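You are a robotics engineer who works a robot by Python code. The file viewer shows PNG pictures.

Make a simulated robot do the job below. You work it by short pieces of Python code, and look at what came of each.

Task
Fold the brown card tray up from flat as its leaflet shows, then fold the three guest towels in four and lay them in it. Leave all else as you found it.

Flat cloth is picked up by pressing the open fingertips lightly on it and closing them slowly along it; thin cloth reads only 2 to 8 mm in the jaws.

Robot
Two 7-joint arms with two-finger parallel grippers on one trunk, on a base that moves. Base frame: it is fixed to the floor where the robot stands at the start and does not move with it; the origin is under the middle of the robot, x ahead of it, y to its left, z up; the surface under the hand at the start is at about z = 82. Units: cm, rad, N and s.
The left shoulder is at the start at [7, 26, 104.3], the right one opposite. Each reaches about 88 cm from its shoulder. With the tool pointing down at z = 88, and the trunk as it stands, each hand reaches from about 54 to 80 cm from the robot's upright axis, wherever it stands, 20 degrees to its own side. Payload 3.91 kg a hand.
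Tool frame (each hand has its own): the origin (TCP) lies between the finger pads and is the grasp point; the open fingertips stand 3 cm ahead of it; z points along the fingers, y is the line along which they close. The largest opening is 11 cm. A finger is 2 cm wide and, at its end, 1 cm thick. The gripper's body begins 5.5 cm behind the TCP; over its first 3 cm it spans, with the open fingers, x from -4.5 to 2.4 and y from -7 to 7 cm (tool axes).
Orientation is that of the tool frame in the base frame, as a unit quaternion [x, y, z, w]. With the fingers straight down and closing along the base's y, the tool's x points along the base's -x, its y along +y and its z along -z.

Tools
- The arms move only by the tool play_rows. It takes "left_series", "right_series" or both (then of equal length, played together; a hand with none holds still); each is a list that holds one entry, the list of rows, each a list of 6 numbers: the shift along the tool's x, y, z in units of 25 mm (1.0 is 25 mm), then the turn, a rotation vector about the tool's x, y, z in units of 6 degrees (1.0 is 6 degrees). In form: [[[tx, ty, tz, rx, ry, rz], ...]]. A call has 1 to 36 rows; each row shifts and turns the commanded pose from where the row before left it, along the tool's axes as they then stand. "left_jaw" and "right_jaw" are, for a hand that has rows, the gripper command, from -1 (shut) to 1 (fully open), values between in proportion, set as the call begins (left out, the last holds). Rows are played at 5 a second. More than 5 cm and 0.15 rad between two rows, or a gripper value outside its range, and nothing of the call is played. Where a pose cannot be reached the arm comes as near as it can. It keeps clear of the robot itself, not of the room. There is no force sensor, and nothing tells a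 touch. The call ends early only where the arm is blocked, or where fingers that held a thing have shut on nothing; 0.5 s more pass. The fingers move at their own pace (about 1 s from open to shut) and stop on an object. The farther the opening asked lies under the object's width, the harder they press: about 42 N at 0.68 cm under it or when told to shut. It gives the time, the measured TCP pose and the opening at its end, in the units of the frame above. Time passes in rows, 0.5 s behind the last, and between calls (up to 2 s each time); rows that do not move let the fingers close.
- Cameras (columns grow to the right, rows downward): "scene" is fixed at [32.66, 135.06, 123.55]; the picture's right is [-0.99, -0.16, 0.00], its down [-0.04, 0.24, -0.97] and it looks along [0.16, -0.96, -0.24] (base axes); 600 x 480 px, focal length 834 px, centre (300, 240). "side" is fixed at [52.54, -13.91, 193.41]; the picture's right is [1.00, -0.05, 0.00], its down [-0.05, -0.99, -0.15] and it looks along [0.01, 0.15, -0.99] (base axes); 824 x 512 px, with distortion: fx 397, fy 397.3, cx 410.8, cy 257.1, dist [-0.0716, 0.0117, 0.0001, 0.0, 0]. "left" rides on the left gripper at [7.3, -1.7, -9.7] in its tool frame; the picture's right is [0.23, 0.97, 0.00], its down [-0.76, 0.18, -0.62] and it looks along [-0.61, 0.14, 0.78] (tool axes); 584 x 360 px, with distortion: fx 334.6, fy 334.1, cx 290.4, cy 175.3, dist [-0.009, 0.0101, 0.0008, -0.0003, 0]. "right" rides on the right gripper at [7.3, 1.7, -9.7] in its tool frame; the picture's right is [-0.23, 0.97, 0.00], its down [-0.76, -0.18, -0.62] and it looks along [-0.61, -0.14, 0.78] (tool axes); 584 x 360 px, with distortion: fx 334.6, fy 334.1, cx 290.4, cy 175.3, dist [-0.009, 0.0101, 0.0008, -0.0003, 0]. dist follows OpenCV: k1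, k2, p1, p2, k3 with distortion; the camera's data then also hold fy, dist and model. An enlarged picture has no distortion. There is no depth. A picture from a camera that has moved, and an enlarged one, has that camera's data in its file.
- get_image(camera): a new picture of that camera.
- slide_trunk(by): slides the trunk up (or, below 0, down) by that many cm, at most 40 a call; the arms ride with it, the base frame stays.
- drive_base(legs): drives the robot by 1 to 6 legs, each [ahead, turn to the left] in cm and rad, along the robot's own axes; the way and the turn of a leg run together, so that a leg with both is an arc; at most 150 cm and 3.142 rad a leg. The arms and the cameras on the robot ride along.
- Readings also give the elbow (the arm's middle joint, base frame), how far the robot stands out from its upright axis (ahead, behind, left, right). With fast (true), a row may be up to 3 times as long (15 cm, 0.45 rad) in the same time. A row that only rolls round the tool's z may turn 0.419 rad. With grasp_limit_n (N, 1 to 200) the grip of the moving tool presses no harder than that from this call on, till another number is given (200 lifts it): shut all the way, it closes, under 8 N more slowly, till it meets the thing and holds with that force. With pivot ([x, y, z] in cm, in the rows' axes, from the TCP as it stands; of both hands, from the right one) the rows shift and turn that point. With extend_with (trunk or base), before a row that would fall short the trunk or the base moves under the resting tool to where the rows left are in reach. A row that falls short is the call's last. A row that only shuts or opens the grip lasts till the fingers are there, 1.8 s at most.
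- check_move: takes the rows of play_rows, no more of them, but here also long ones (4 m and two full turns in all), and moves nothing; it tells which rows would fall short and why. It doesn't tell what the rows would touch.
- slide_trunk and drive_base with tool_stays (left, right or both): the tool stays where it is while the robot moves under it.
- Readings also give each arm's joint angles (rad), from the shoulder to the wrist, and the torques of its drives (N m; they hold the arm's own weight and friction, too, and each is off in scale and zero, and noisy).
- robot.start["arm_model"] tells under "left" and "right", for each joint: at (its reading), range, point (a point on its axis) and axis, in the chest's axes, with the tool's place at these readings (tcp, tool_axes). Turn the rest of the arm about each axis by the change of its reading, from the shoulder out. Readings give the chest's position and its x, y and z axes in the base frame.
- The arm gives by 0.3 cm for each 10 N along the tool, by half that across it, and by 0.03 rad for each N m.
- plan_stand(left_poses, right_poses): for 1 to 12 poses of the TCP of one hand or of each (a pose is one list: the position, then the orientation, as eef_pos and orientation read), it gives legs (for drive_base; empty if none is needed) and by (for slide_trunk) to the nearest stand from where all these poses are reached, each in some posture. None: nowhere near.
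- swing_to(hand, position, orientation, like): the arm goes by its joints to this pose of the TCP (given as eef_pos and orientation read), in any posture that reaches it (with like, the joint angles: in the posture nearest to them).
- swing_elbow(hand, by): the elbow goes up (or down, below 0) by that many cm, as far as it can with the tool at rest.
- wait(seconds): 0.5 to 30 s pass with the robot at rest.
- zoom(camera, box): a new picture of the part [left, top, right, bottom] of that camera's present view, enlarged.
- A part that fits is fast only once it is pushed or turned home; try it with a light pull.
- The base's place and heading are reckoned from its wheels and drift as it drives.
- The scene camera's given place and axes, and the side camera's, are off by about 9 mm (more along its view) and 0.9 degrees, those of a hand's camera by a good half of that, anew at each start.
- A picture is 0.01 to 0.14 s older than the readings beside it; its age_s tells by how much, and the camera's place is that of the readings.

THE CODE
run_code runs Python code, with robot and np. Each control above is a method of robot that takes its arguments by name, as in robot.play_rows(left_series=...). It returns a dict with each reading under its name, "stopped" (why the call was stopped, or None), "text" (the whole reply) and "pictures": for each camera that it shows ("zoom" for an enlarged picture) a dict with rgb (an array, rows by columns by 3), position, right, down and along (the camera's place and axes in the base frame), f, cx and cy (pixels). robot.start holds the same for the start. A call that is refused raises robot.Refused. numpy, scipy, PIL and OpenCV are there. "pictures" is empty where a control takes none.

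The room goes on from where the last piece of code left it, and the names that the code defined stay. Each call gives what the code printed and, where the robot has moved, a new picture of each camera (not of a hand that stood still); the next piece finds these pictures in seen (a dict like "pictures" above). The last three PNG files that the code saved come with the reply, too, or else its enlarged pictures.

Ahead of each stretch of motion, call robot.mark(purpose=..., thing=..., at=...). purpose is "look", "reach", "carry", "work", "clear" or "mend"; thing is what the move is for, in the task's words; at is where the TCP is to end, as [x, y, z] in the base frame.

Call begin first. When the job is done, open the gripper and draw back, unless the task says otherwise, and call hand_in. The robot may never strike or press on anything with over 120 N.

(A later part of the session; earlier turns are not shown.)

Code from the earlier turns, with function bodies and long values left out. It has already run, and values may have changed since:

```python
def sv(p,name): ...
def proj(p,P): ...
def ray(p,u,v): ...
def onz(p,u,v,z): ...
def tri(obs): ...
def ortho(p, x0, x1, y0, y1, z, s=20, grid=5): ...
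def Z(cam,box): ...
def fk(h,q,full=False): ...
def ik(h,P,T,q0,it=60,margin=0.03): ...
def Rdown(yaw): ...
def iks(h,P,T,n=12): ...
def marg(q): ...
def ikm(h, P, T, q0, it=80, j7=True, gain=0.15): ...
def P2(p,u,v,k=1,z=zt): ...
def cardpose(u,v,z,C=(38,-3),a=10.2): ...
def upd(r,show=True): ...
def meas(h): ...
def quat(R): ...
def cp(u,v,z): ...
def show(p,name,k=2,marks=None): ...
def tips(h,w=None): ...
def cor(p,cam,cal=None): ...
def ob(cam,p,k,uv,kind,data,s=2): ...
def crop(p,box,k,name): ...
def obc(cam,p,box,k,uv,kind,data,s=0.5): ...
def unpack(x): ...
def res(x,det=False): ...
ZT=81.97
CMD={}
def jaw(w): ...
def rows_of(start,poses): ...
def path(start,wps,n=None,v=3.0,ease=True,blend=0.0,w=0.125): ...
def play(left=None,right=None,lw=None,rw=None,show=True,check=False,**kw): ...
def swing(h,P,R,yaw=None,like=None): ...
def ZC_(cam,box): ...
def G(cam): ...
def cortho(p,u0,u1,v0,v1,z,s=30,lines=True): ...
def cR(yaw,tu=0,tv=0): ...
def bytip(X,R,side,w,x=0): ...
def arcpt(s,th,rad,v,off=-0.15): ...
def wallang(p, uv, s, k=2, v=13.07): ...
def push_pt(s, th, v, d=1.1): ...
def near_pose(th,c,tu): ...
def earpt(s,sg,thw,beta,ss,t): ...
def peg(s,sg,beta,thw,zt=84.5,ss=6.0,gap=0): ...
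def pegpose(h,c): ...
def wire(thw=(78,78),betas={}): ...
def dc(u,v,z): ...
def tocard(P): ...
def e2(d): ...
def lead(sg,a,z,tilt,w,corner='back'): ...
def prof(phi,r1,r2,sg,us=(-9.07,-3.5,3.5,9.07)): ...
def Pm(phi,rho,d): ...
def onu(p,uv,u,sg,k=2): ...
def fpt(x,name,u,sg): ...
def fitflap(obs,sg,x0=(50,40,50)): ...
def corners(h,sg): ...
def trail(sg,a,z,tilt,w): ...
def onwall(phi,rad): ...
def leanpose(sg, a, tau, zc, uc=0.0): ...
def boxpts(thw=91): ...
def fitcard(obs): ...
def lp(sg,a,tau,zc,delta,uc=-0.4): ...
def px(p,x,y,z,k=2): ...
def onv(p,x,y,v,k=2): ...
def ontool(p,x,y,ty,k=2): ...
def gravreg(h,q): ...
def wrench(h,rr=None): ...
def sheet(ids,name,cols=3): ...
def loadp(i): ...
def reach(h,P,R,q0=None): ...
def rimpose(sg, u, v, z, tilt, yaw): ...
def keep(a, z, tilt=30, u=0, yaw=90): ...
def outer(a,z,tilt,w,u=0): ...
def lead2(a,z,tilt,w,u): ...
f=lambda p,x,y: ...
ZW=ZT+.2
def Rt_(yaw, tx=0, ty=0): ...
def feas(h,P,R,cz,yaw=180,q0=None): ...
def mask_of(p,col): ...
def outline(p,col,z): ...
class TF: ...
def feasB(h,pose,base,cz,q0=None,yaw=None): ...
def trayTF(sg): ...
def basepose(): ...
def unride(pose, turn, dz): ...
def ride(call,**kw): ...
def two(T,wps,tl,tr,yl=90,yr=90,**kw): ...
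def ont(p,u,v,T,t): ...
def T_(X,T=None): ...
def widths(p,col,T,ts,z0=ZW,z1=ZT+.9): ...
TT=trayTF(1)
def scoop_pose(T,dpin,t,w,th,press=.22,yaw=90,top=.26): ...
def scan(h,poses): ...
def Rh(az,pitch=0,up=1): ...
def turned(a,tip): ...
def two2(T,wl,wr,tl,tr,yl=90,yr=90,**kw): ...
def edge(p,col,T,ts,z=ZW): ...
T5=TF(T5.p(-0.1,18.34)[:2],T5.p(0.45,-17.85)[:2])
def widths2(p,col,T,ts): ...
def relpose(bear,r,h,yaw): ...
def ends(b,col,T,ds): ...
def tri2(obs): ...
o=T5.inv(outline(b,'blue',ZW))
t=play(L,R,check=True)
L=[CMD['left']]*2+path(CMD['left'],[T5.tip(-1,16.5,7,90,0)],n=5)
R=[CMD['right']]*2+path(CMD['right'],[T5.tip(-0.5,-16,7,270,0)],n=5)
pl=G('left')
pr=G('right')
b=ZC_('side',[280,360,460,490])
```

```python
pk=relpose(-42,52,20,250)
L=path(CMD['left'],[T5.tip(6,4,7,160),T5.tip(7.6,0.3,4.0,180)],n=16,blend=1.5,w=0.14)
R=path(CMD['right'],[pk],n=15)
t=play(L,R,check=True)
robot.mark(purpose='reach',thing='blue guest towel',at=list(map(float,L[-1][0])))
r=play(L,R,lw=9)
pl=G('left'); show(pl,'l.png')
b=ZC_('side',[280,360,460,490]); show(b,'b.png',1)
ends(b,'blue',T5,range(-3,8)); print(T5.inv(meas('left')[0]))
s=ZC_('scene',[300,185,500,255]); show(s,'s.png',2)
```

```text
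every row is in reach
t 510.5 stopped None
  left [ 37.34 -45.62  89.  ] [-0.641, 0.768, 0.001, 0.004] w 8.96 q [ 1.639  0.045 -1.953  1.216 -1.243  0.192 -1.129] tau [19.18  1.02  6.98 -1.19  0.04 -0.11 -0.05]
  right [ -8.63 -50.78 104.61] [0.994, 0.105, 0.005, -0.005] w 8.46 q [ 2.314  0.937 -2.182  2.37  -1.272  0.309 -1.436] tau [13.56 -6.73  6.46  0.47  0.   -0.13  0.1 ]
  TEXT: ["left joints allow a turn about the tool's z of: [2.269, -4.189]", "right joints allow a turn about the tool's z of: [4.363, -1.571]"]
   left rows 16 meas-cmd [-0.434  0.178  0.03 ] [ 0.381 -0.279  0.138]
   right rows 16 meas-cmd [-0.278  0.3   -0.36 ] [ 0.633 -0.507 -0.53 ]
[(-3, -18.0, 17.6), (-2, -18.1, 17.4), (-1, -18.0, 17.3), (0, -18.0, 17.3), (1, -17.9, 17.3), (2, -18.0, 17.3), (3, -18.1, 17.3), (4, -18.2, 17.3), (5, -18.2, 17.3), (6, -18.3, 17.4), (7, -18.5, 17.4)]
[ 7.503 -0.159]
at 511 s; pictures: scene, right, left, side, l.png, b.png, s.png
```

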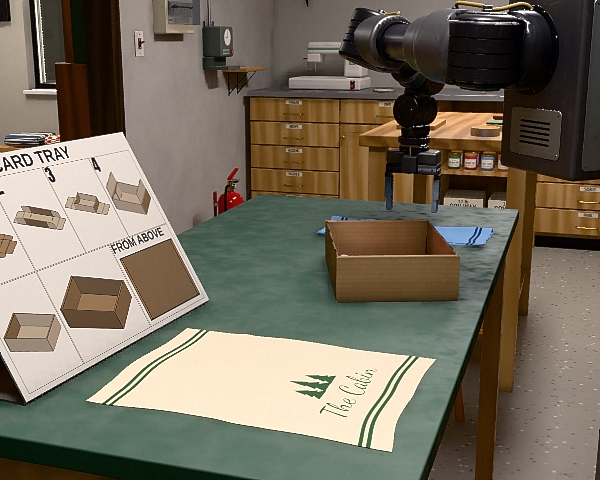

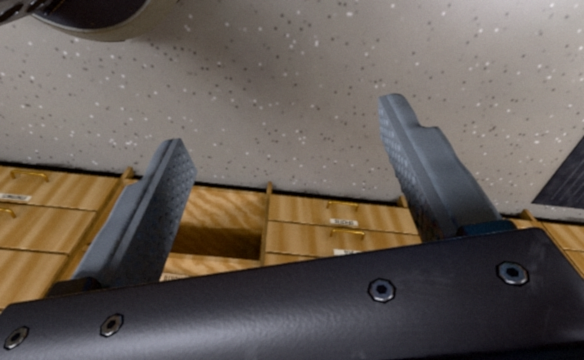

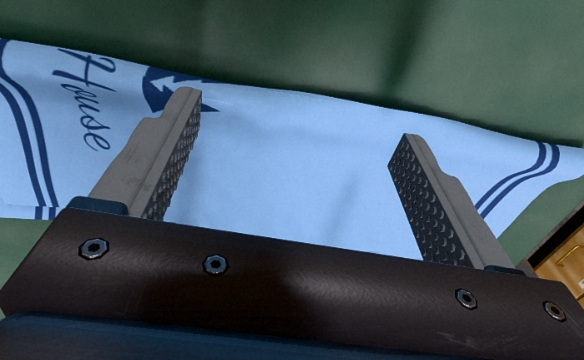

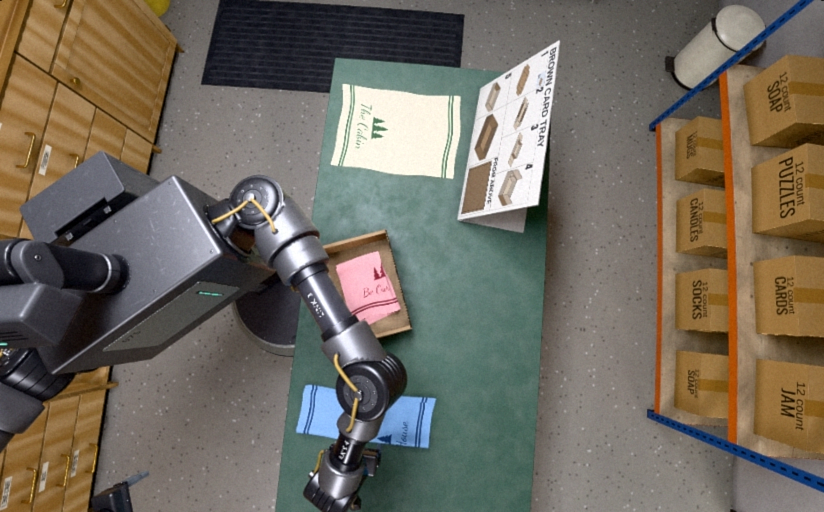

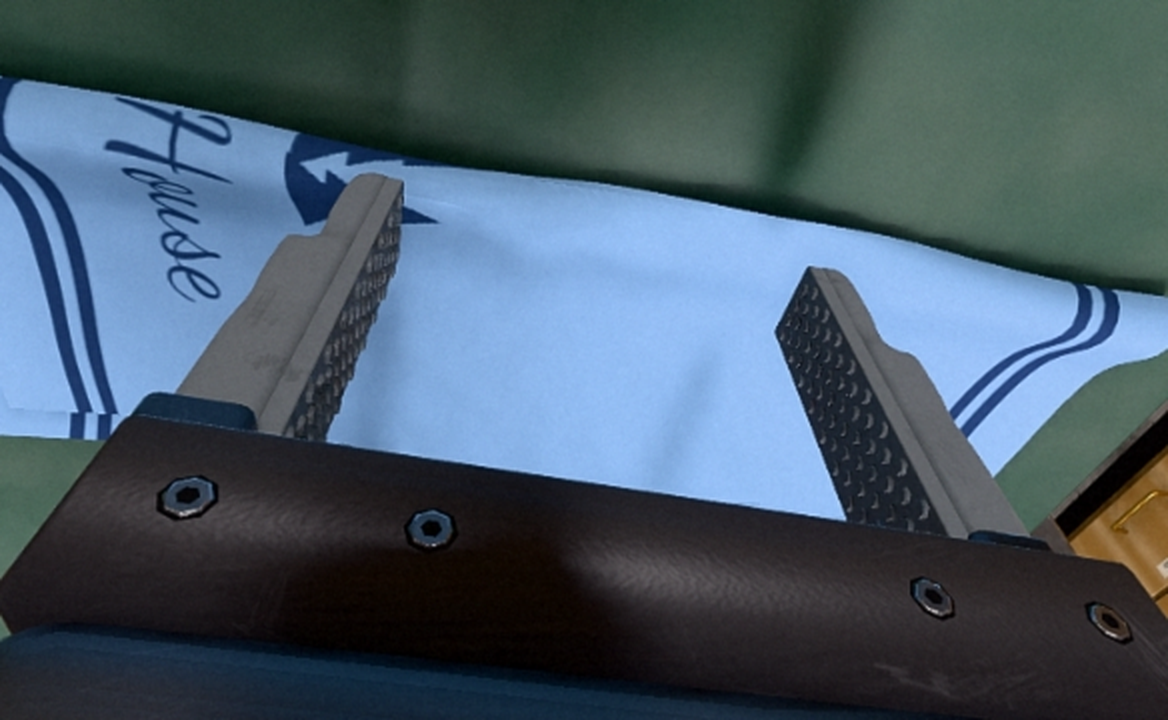

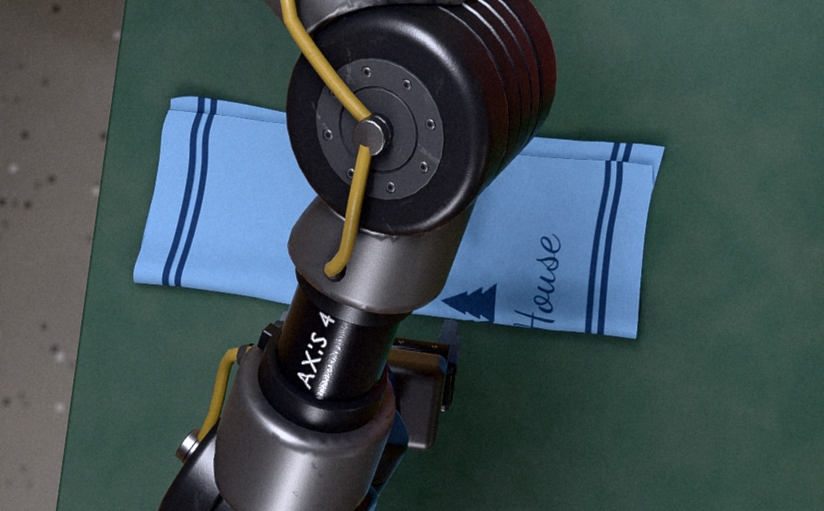

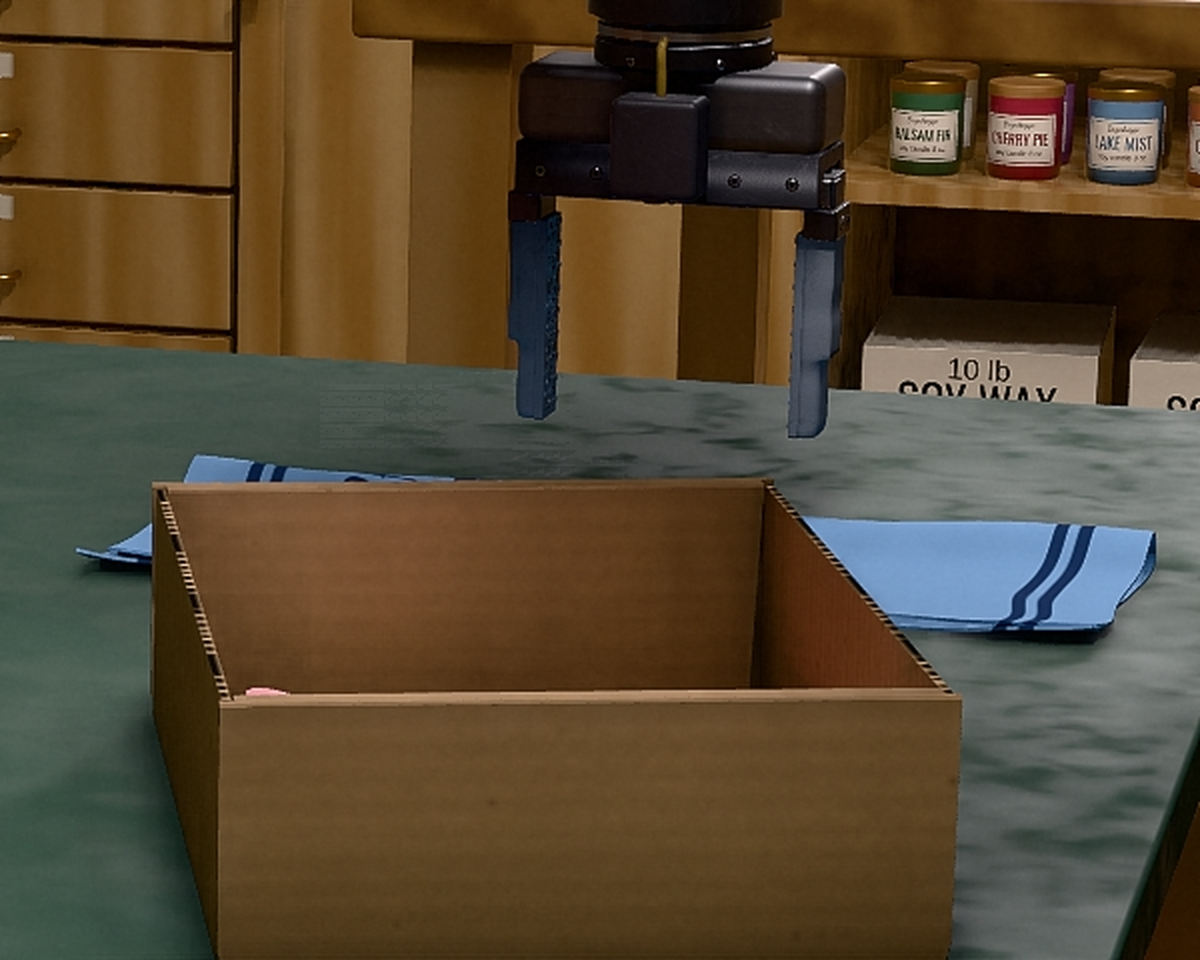

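```python
L=path(CMD['left'],[T5.tip(7.6,0.3,0.8,180),T5.tip(7.6,0.3,-0.1,180)],n=6)+[T5.tip(7.6,0.3,-0.1,180)]*2
robot.mark(purpose='work',thing='blue guest towel',at=list(map(float,L[-1][0])))
r=play(L)
pl0=G('left'); show(pl0,'l0.png')
L=path(CMD['left'],[T5.tip(7.4,0.3,2.6,180),T5.tip(1.4,0.3,2.6,180),T5.tip(1.4,0.3,1.5,180)],n=8,blend=1)
robot.mark(purpose='reach',thing='blue guest towel',at=list(map(float,T5.tip(1.4,0.3,0,180)[0])))
r=play(L)
pl=G('left'); show(pl,'l.png')
b=ZC_('side',[280,360,460,490]); show(b,'b.png',1)
ends(b,'blue',T5,range(-3,8,2)); print(T5.inv(meas('left')[0]))
```

```text
t 512.2 stopped None
  left [ 37.44 -45.61  85.19] [-0.64, 0.768, 0.002, 0.003] w 8.96 q [ 1.571  0.03  -1.984  1.159 -1.194  0.164 -1.161] tau [16.98  0.86  5.83 -0.3   0.13 -0.1   0.01]
  right [ -8.63 -50.74 104.62] [0.994, 0.105, 0.005, -0.005] w 8.46 q [ 2.314  0.935 -2.182  2.372 -1.272  0.309 -1.435] tau [13.31 -6.16  6.34  0.45  0.05 -0.06  0.06]
  TEXT: ["left joints allow a turn about the tool's z of: [2.094, -4.189]"]
   left rows 8 meas-cmd [-0.334  0.188  0.32 ] [ 0.396 -0.118  0.05 ]
t 514.1 stopped None
  left [ 38.52 -39.43  86.49] [-0.64, 0.768, 0.001, 0.004] w 8.96 q [ 1.599  0.211 -1.929  1.515 -1.229  0.047 -1.014] tau [18.68  0.5   7.87 -0.29  0.06 -0.16 -0.07]
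  right [ -8.61 -50.76 104.55] [0.994, 0.105, 0.005, -0.005] w 8.46 q [ 2.313  0.935 -2.182  2.372 -1.271  0.307 -1.433] tau [13.91 -6.79  6.21  0.48  0.01 -0.09  0.05]
  TEXT: ["left joints allow a turn about the tool's z of: [2.269, -4.014]"]
   left rows 8 meas-cmd [-0.377  0.271  0.02 ] [ 0.381 -0.279  0.05 ]
[(-3, -18.0, 17.5), (-1, -18.0, 17.2), (1, -17.9, 17.2), (3, -18.1, 17.2), (5, -18.2, 17.3), (7, -18.5, 17.4)]
[ 1.202 -0.12 ]
at 514 s; pictures: scene, left, side, l0.png, l.png, b.png
```

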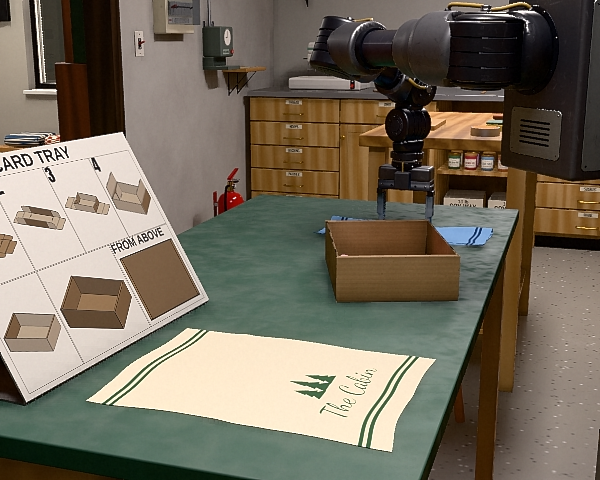

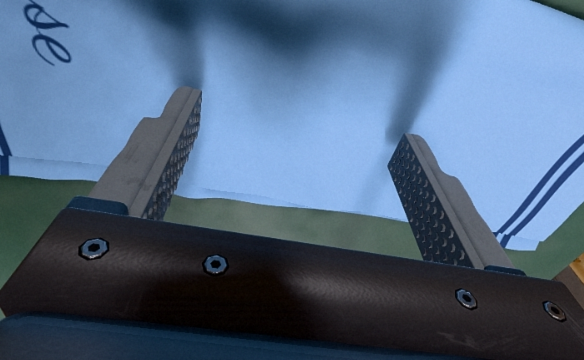

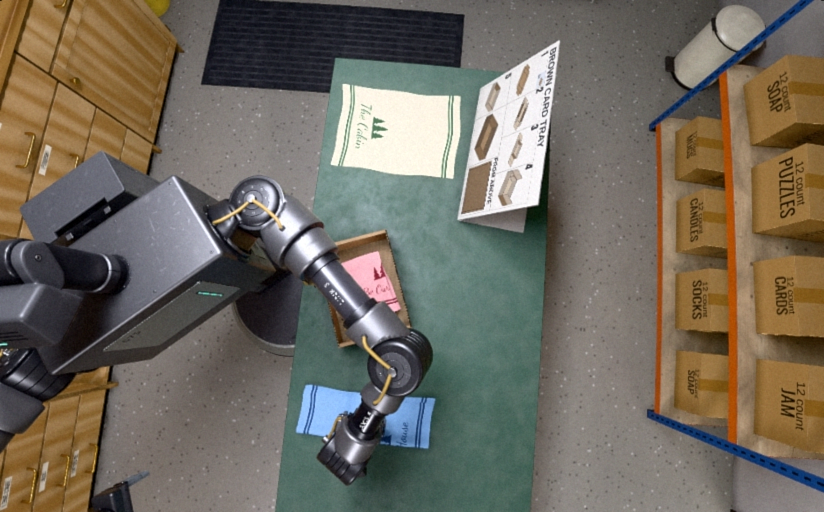

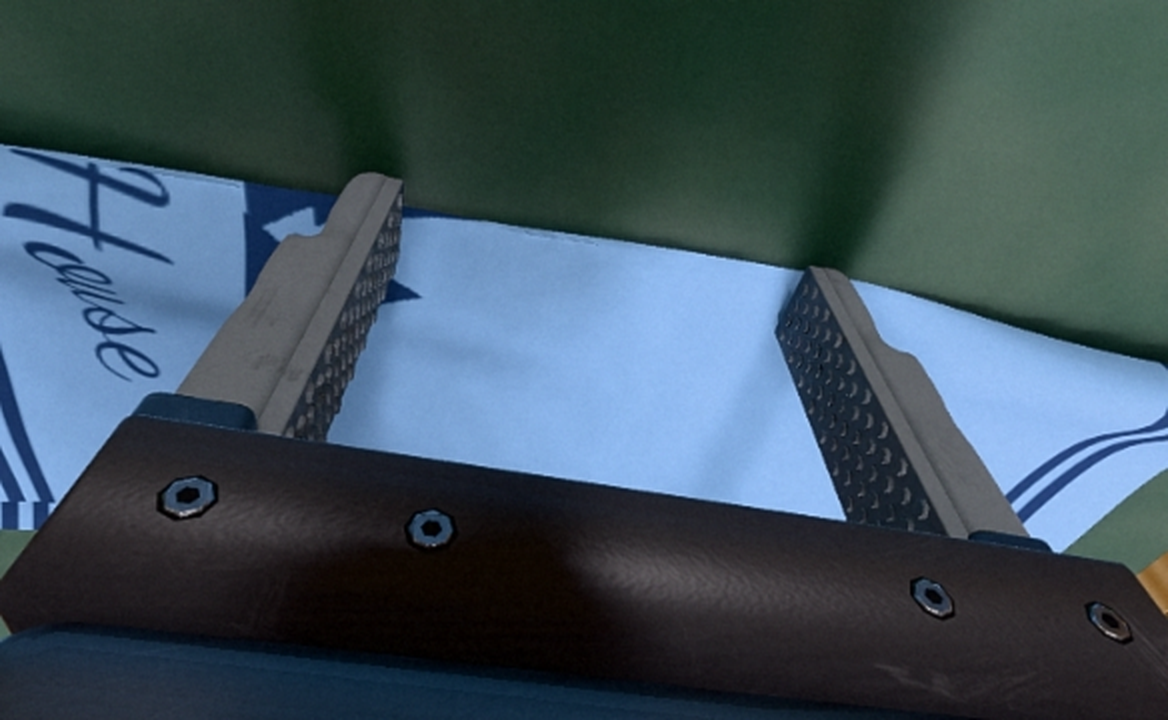

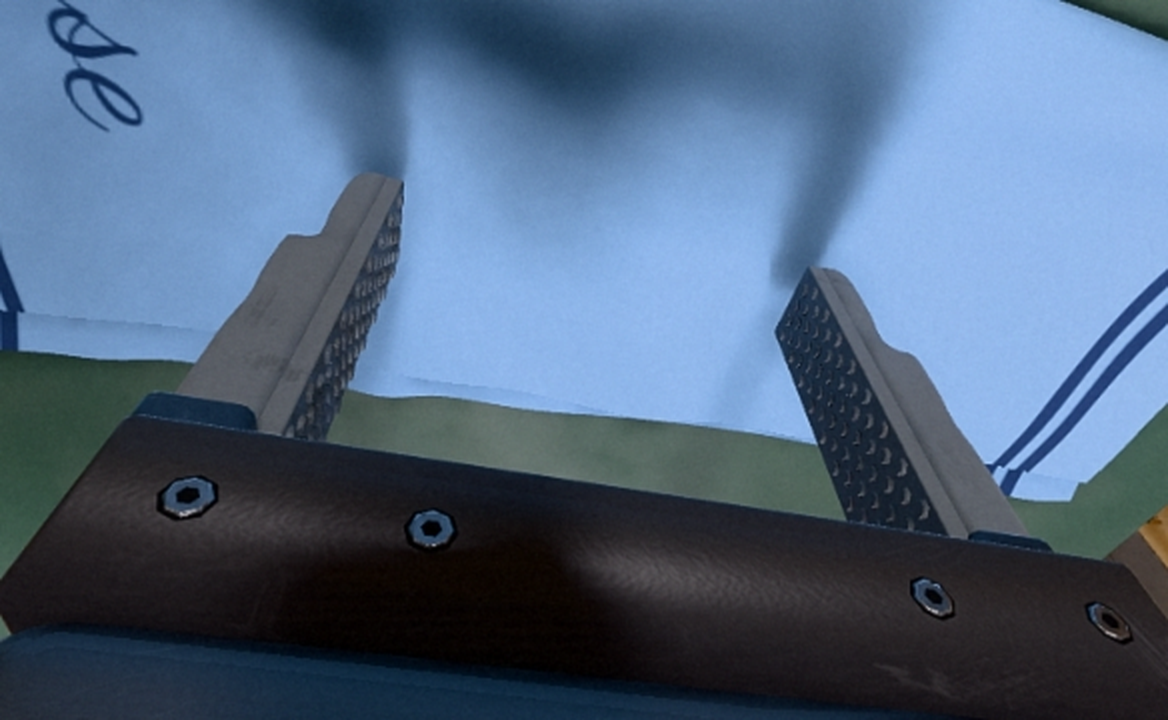

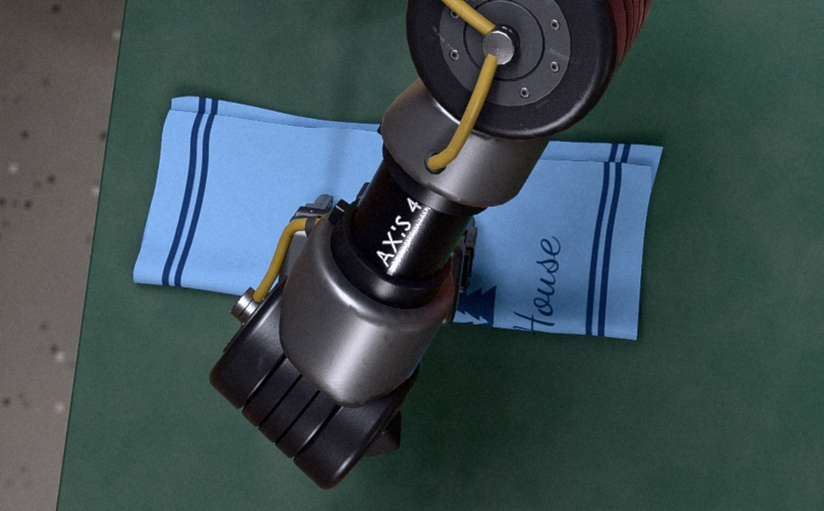

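```python
L=path(CMD['left'],[T5.tip(1.4,0.3,0.45,180),T5.tip(1.4,0.3,0.02,180)],n=4)
r=play(L,show=False)
r=play([CMD['left']],lw=7.4,show=False)
r=play([CMD['left']],lw=5.8)
pl=G('left'); show(pl,'l.png')
b=ZC_('side',[280,360,460,490]); ends(b,'blue',T5,range(-3,8,2))
s=ZC_('scene',[360,185,480,250]); show(s,'s.png',2)
```

```text
left rows 4 meas-cmd [-0.367  0.191  0.22 ] [ 0.381 -0.279  0.05 ]
   left rows 1 meas-cmd [-0.377  0.231  0.23 ] [0.    0.    0.461]
t 518.4 stopped None
  left [ 38.48 -39.47  85.22] [-0.643, 0.766, -0.001, 0.001] w 5.58 q [ 1.573  0.211 -1.936  1.501 -1.208  0.026 -1.019] tau [16.87 -0.02  6.96  0.02 -0.02  0.   -0.09]
  right [ -8.63 -50.73 104.56] [0.994, 0.105, 0.005, -0.005] w 8.46 q [ 2.313  0.935 -2.182  2.372 -1.271  0.307 -1.433] tau [13.97 -6.33  6.38  0.39  0.02 -0.06  0.06]
  TEXT: ["left joints allow a turn about the tool's z of: [2.269, -4.014]"]
   left rows 1 meas-cmd [-0.417  0.231  0.23 ] [-0.015 -0.161  0.461]
[(-3, -16.3, 15.9), (-1, -16.4, 15.6), (1, -16.4, 15.6), (3, -16.6, 15.6), (5, -16.8, 15.7), (7, -17.0, 15.8)]
at 519 s; pictures: scene, left, side, l.png, s.png
```

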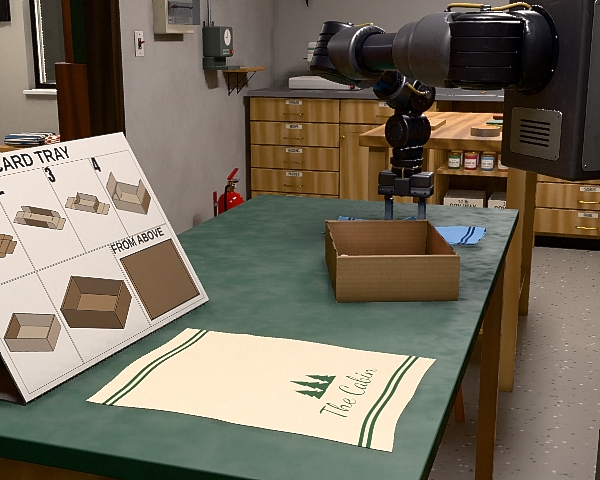

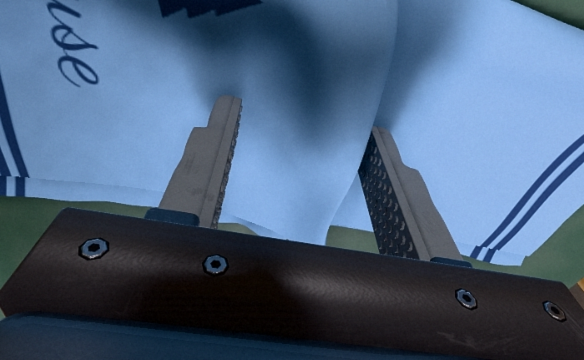

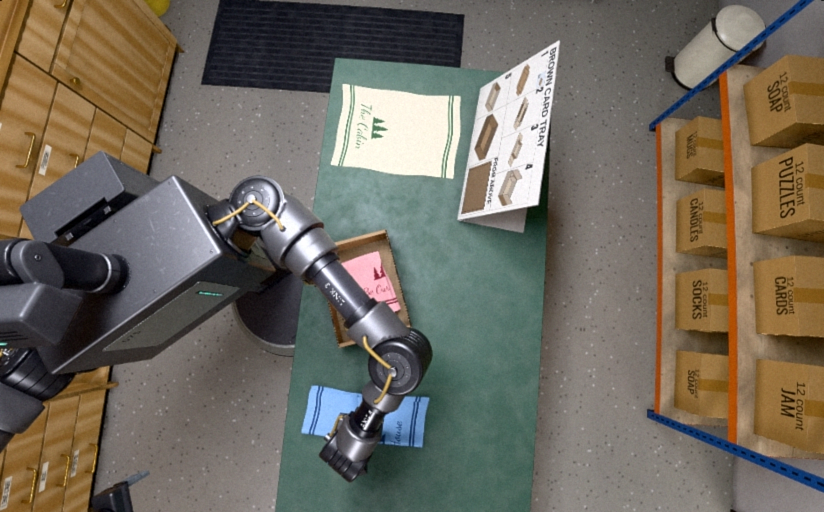

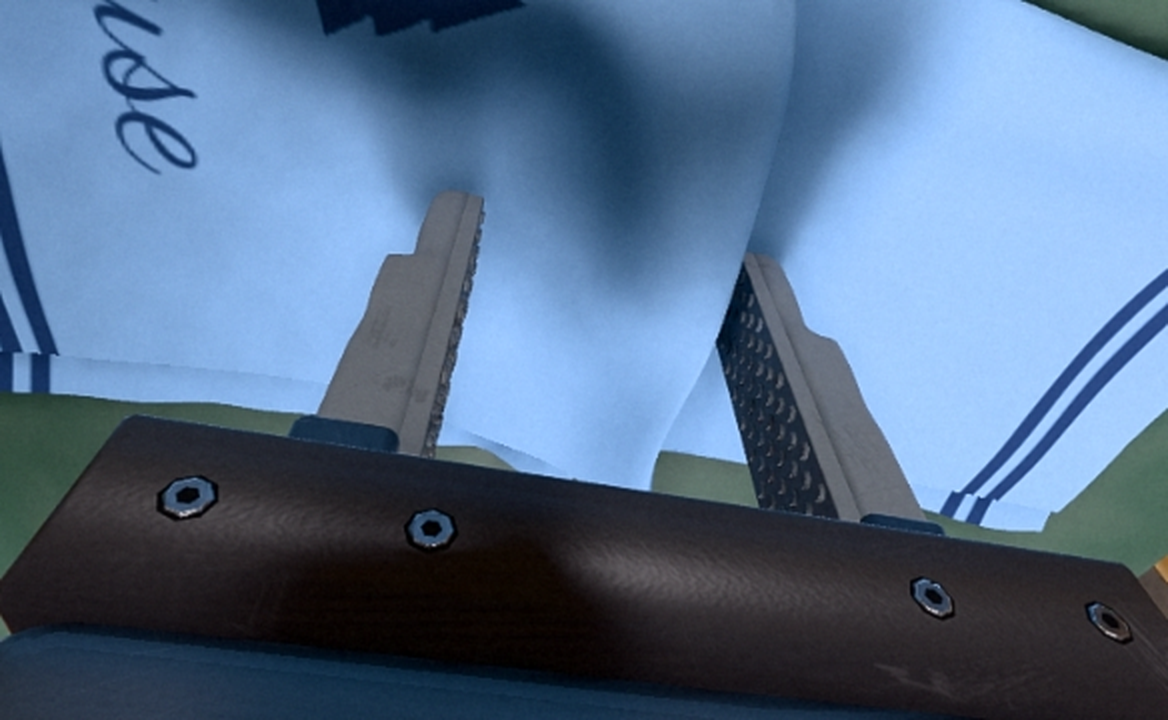

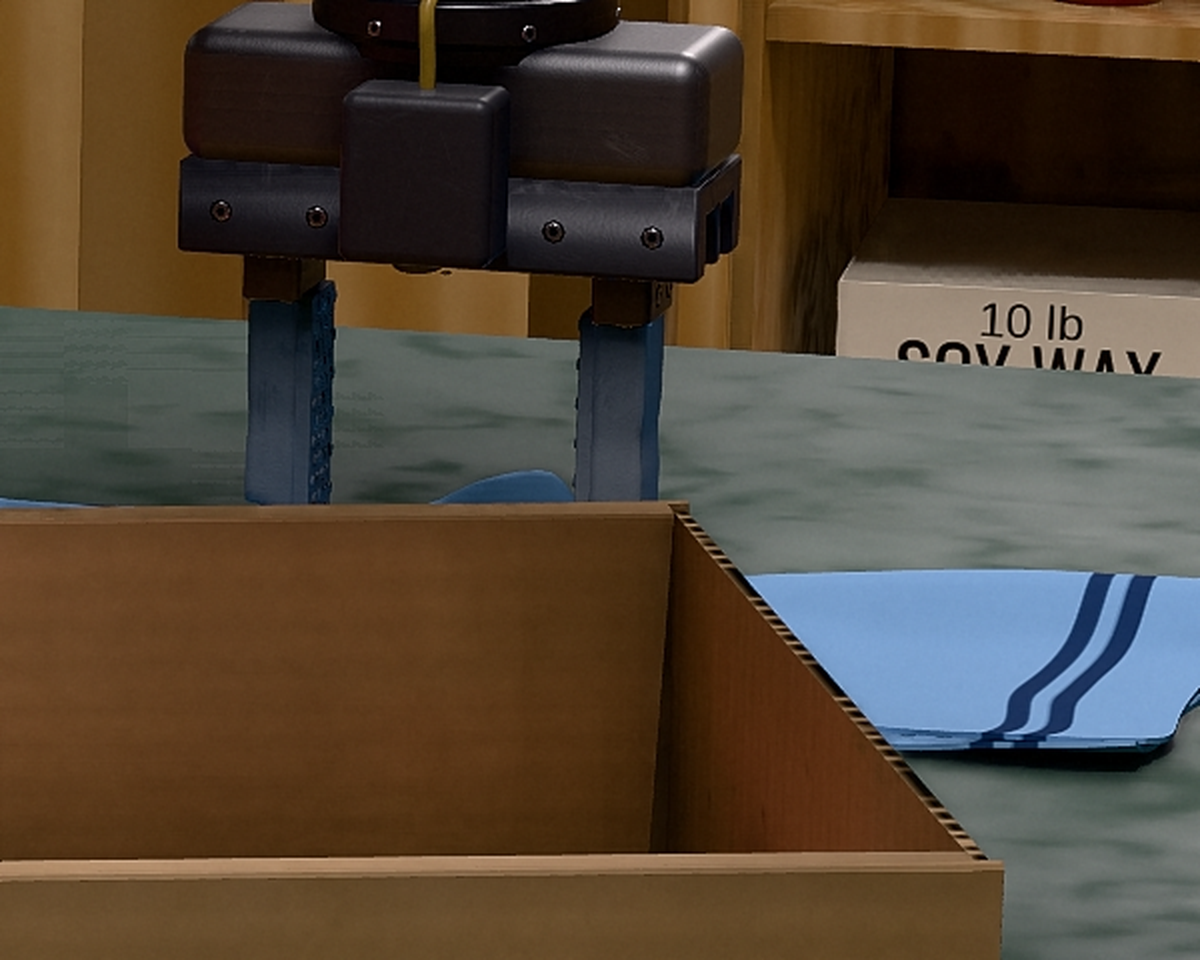

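```python
r=play([CMD['left']],lw=4.2,show=False)
pl0=G('left'); show(pl0,'l0.png')
r=play([CMD['left']],lw=2.7)
pl=G('left'); show(pl,'l.png')
b=ZC_('side',[280,360,460,490]); ends(b,'blue',T5,range(-3,8,2))
s=ZC_('scene',[360,185,480,250]); show(s,'s.png',2)
```

```text
left rows 1 meas-cmd [-0.417  0.231  0.23 ] [-0.015 -0.161  0.138]
t 521.7 stopped None
  left [ 38.52 -39.5   85.21] [-0.641, 0.768, 0.002, 0.003] w 2.57 q [ 1.573  0.206 -1.937  1.489 -1.211  0.037 -1.031] tau [16.75  0.1   6.77  0.33  0.21 -0.05  0.01]
  right [ -8.64 -50.7  104.58] [0.994, 0.105, 0.005, -0.005] w 8.46 q [ 2.313  0.935 -2.182  2.372 -1.271  0.307 -1.433] tau [13.3  -6.28  6.3   0.49  0.05 -0.09  0.05]
  TEXT: ["left joints allow a turn about the tool's z of: [2.269, -4.014]"]
   left rows 1 meas-cmd [-0.377  0.201  0.22 ] [ 0.396 -0.118  0.138]
[(-3, -14.8, 14.4), (-1, -14.9, 14.2), (1, -14.8, 14.1), (3, -15.0, 14.2), (5, -15.2, 14.2), (7, -15.4, 14.3)]
at 522 s; pictures: scene, left, side, l0.png, l.png, s.png
```

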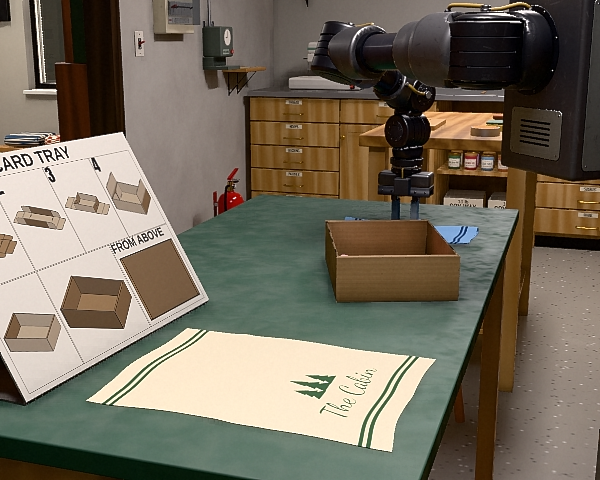

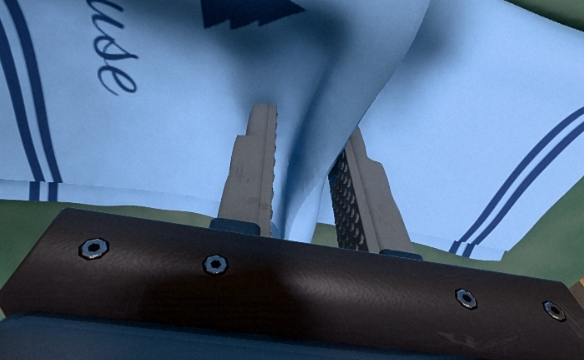

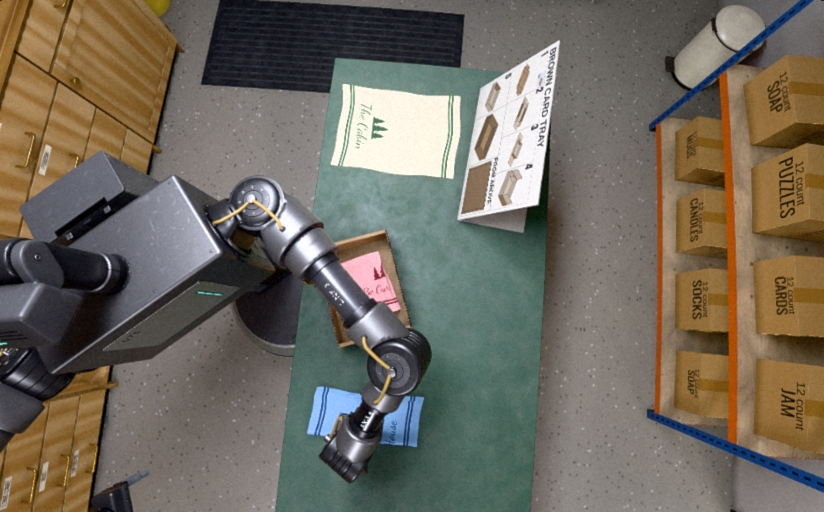

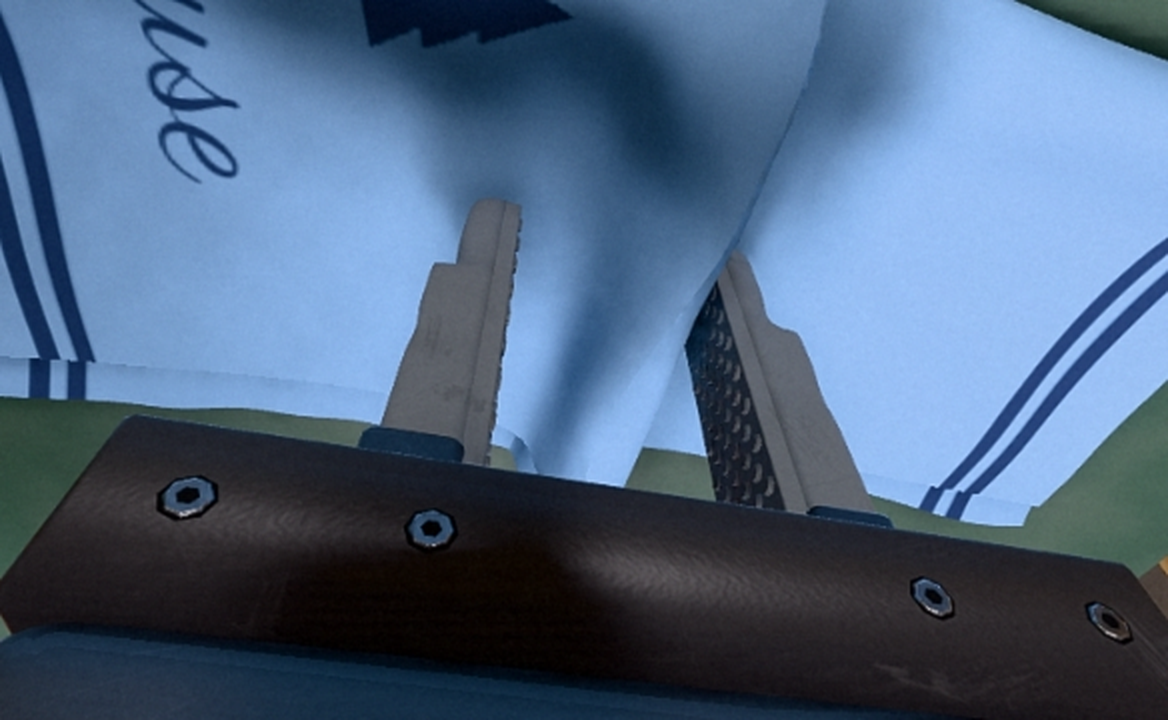

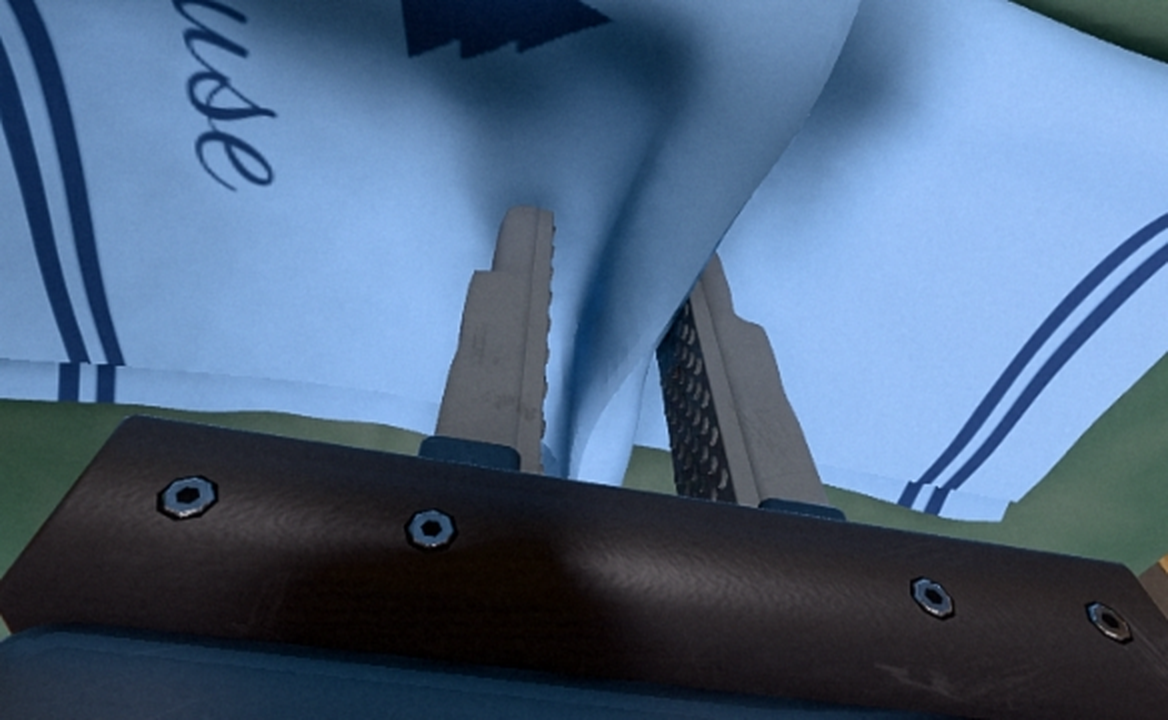

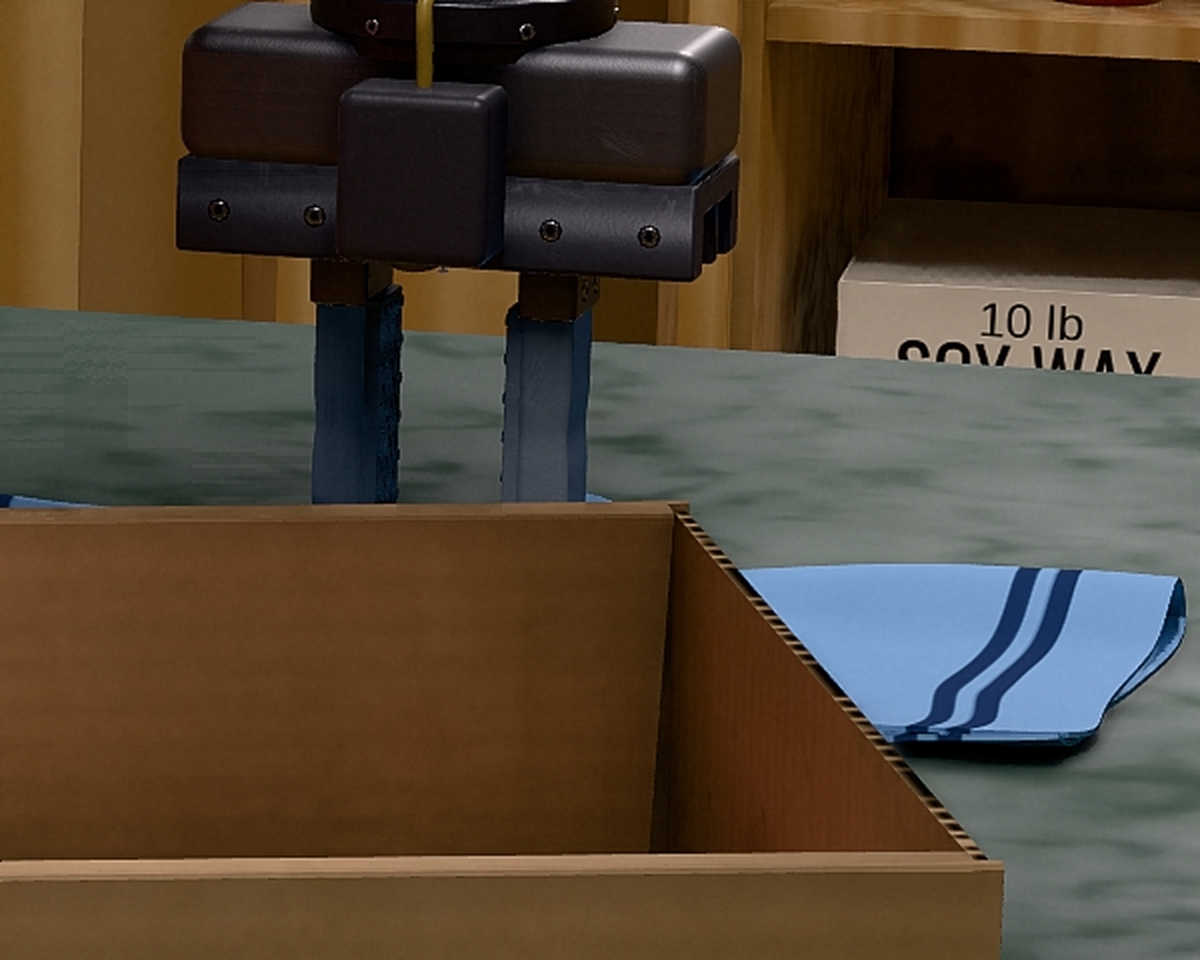

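```python
r=play([CMD['left']],lw=1.6,show=False)
pl0=G('left'); show(pl0,'l0.png')
r=play([CMD['left']],lw=0)
pl=G('left'); show(pl,'l.png')
b=ZC_('side',[280,360,460,490]); ends(b,'blue',T5,range(-3,8,2)); show(b,'b.png',1)
```

```text
left rows 1 meas-cmd [-0.377  0.201  0.26 ] [ 0.293 -0.352  0.212]
t 523.9 stopped None
  left [ 38.5  -39.47  85.22] [-0.641, 0.767, 0.0, 0.0] w 0.43 q [ 1.573  0.211 -1.934  1.497 -1.208  0.028 -1.025] tau [15.99  0.36  6.6   0.28 -0.1   0.1  -0.05]
  right [ -8.63 -50.71 104.58] [0.994, 0.105, 0.005, -0.005] w 8.46 q [ 2.313  0.935 -2.182  2.372 -1.271  0.307 -1.433] tau [13.65 -6.34  6.28  0.48  0.04 -0.11  0.06]
  TEXT: ["left joints allow a turn about the tool's z of: [2.269, -4.014]"]
   left rows 1 meas-cmd [-0.397  0.231  0.23 ] [0.    0.    0.212]
[(-3, -13.8, 13.3), (-1, -13.8, 13.0), (1, -13.8, 12.9), (3, -13.9, 13.0), (5, -14.1, 13.0), (7, -14.3, 13.2)]
at 524 s; pictures: scene, left, side, l0.png, l.png, b.png
```

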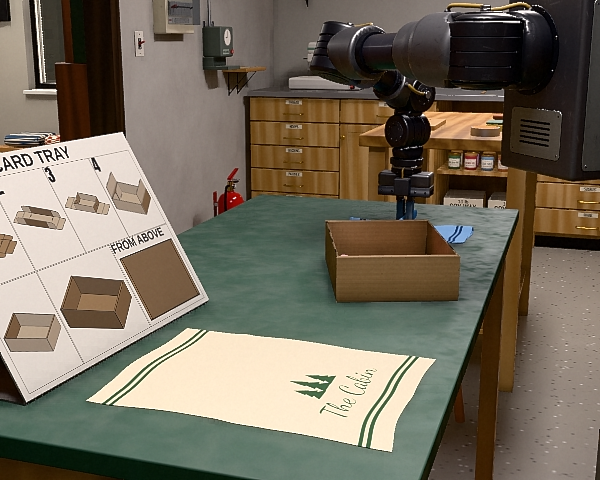

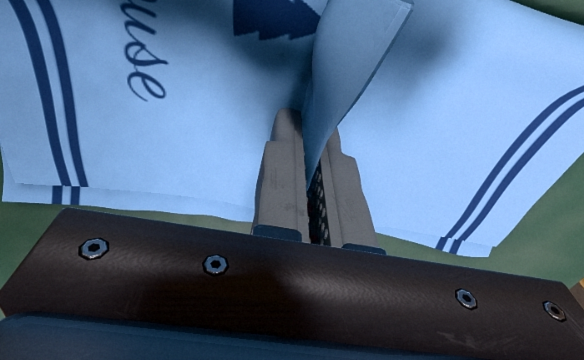

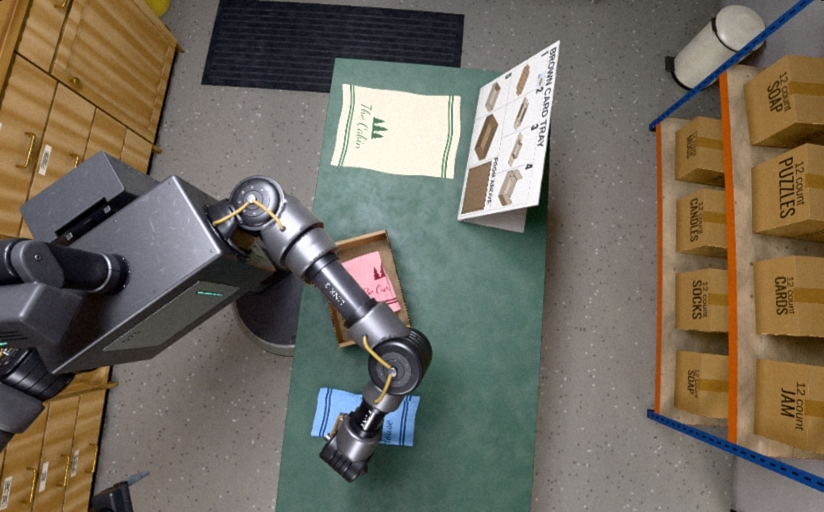

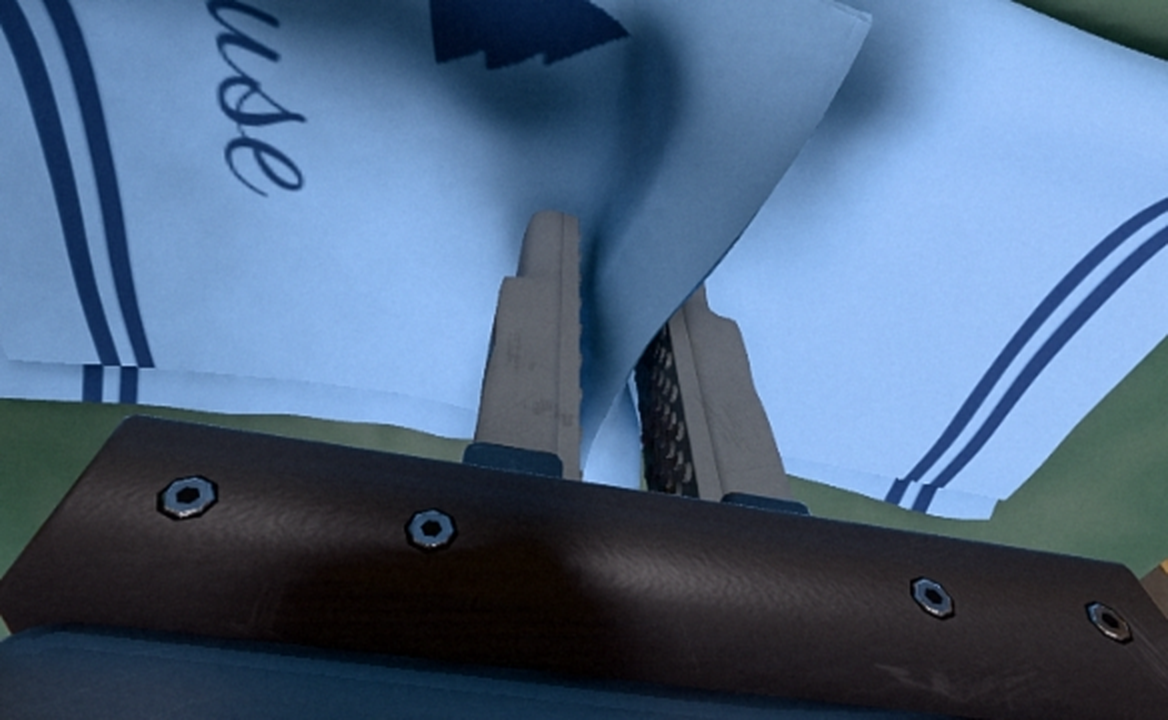

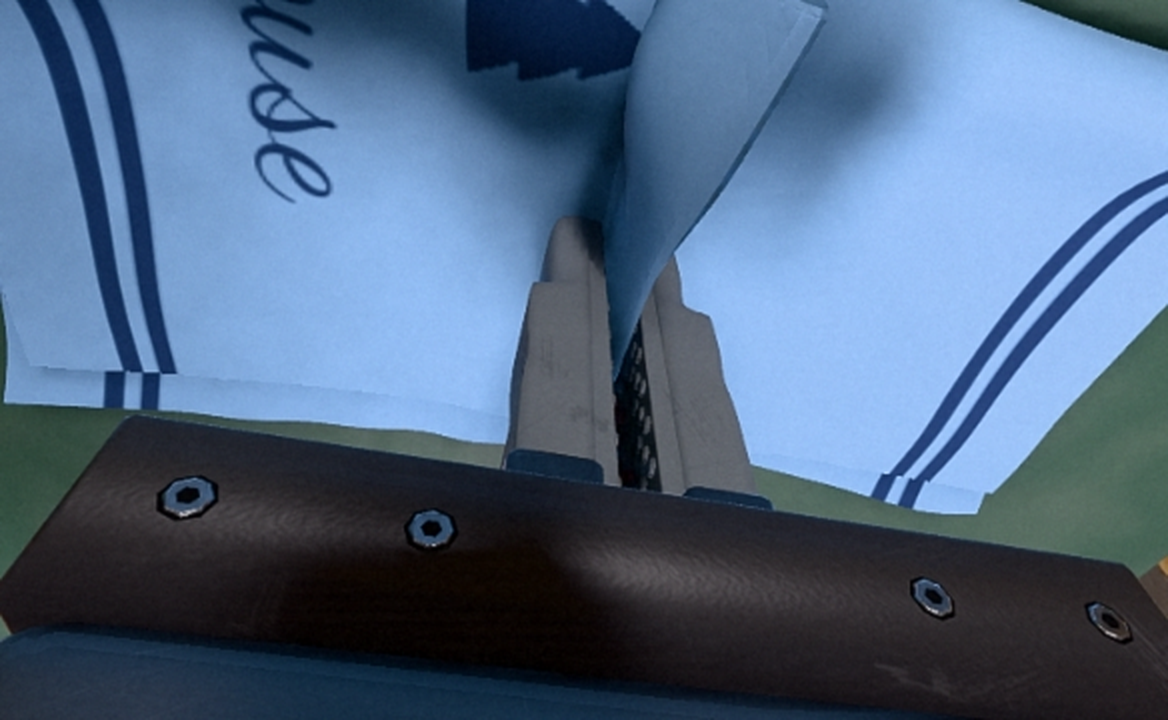

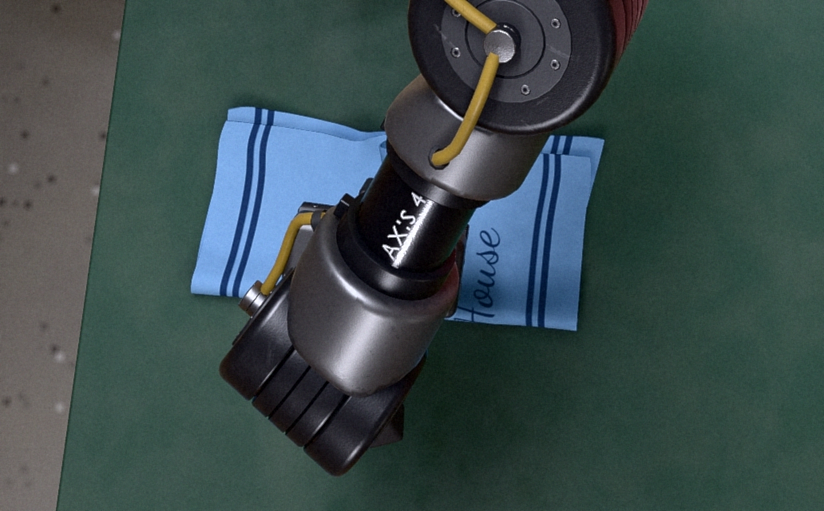

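```python
P1=TT.tip(-20.5,0,18.5,90); P0=T5.tip(1.4,0.3,16.5,182)
mid=((P0[0]*.5+P1[0]*.5)+[0,0,1],TT.R(90-40))
L=path(CMD['left'],[T5.tip(1.4,0.3,12,180),P0,mid,P1],n=32,w=0.13,v=2.2,blend=2)
t=play(L,check=True)
robot.mark(purpose='carry',thing='blue guest towel',at=list(map(float,L[-1][0])))
r=play(L)
s=ZC_('scene',[320,110,460,250]); show(s,'s.png',2)
pl=G('left'); show(pl,'l.png')
```

```text
every row is in reach
t 530.8 stopped None
  left [ 43.43 -25.39 103.67] [0.995, 0.1, 0.0, -0.003] w 0.43 q [ 2.093  0.579 -1.998  2.149 -1.232  0.297  1.159] tau [14.12 -1.56  7.2  -1.81 -0.06 -0.11 -0.1 ]
  right [ -8.6  -50.72 104.57] [0.994, 0.105, 0.004, -0.005] w 8.46 q [ 2.311  0.935 -2.182  2.374 -1.271  0.305 -1.433] tau [13.63 -6.51  6.34  0.48 -0.01 -0.11  0.06]
  TEXT: ["left joints allow a turn about the tool's z of: [4.189, -1.745]"]
   left rows 32 meas-cmd [-0.467  0.229  0.2  ] [0.342 0.034 0.118]
at 531 s; pictures: scene, left, side, s.png, l.png
```

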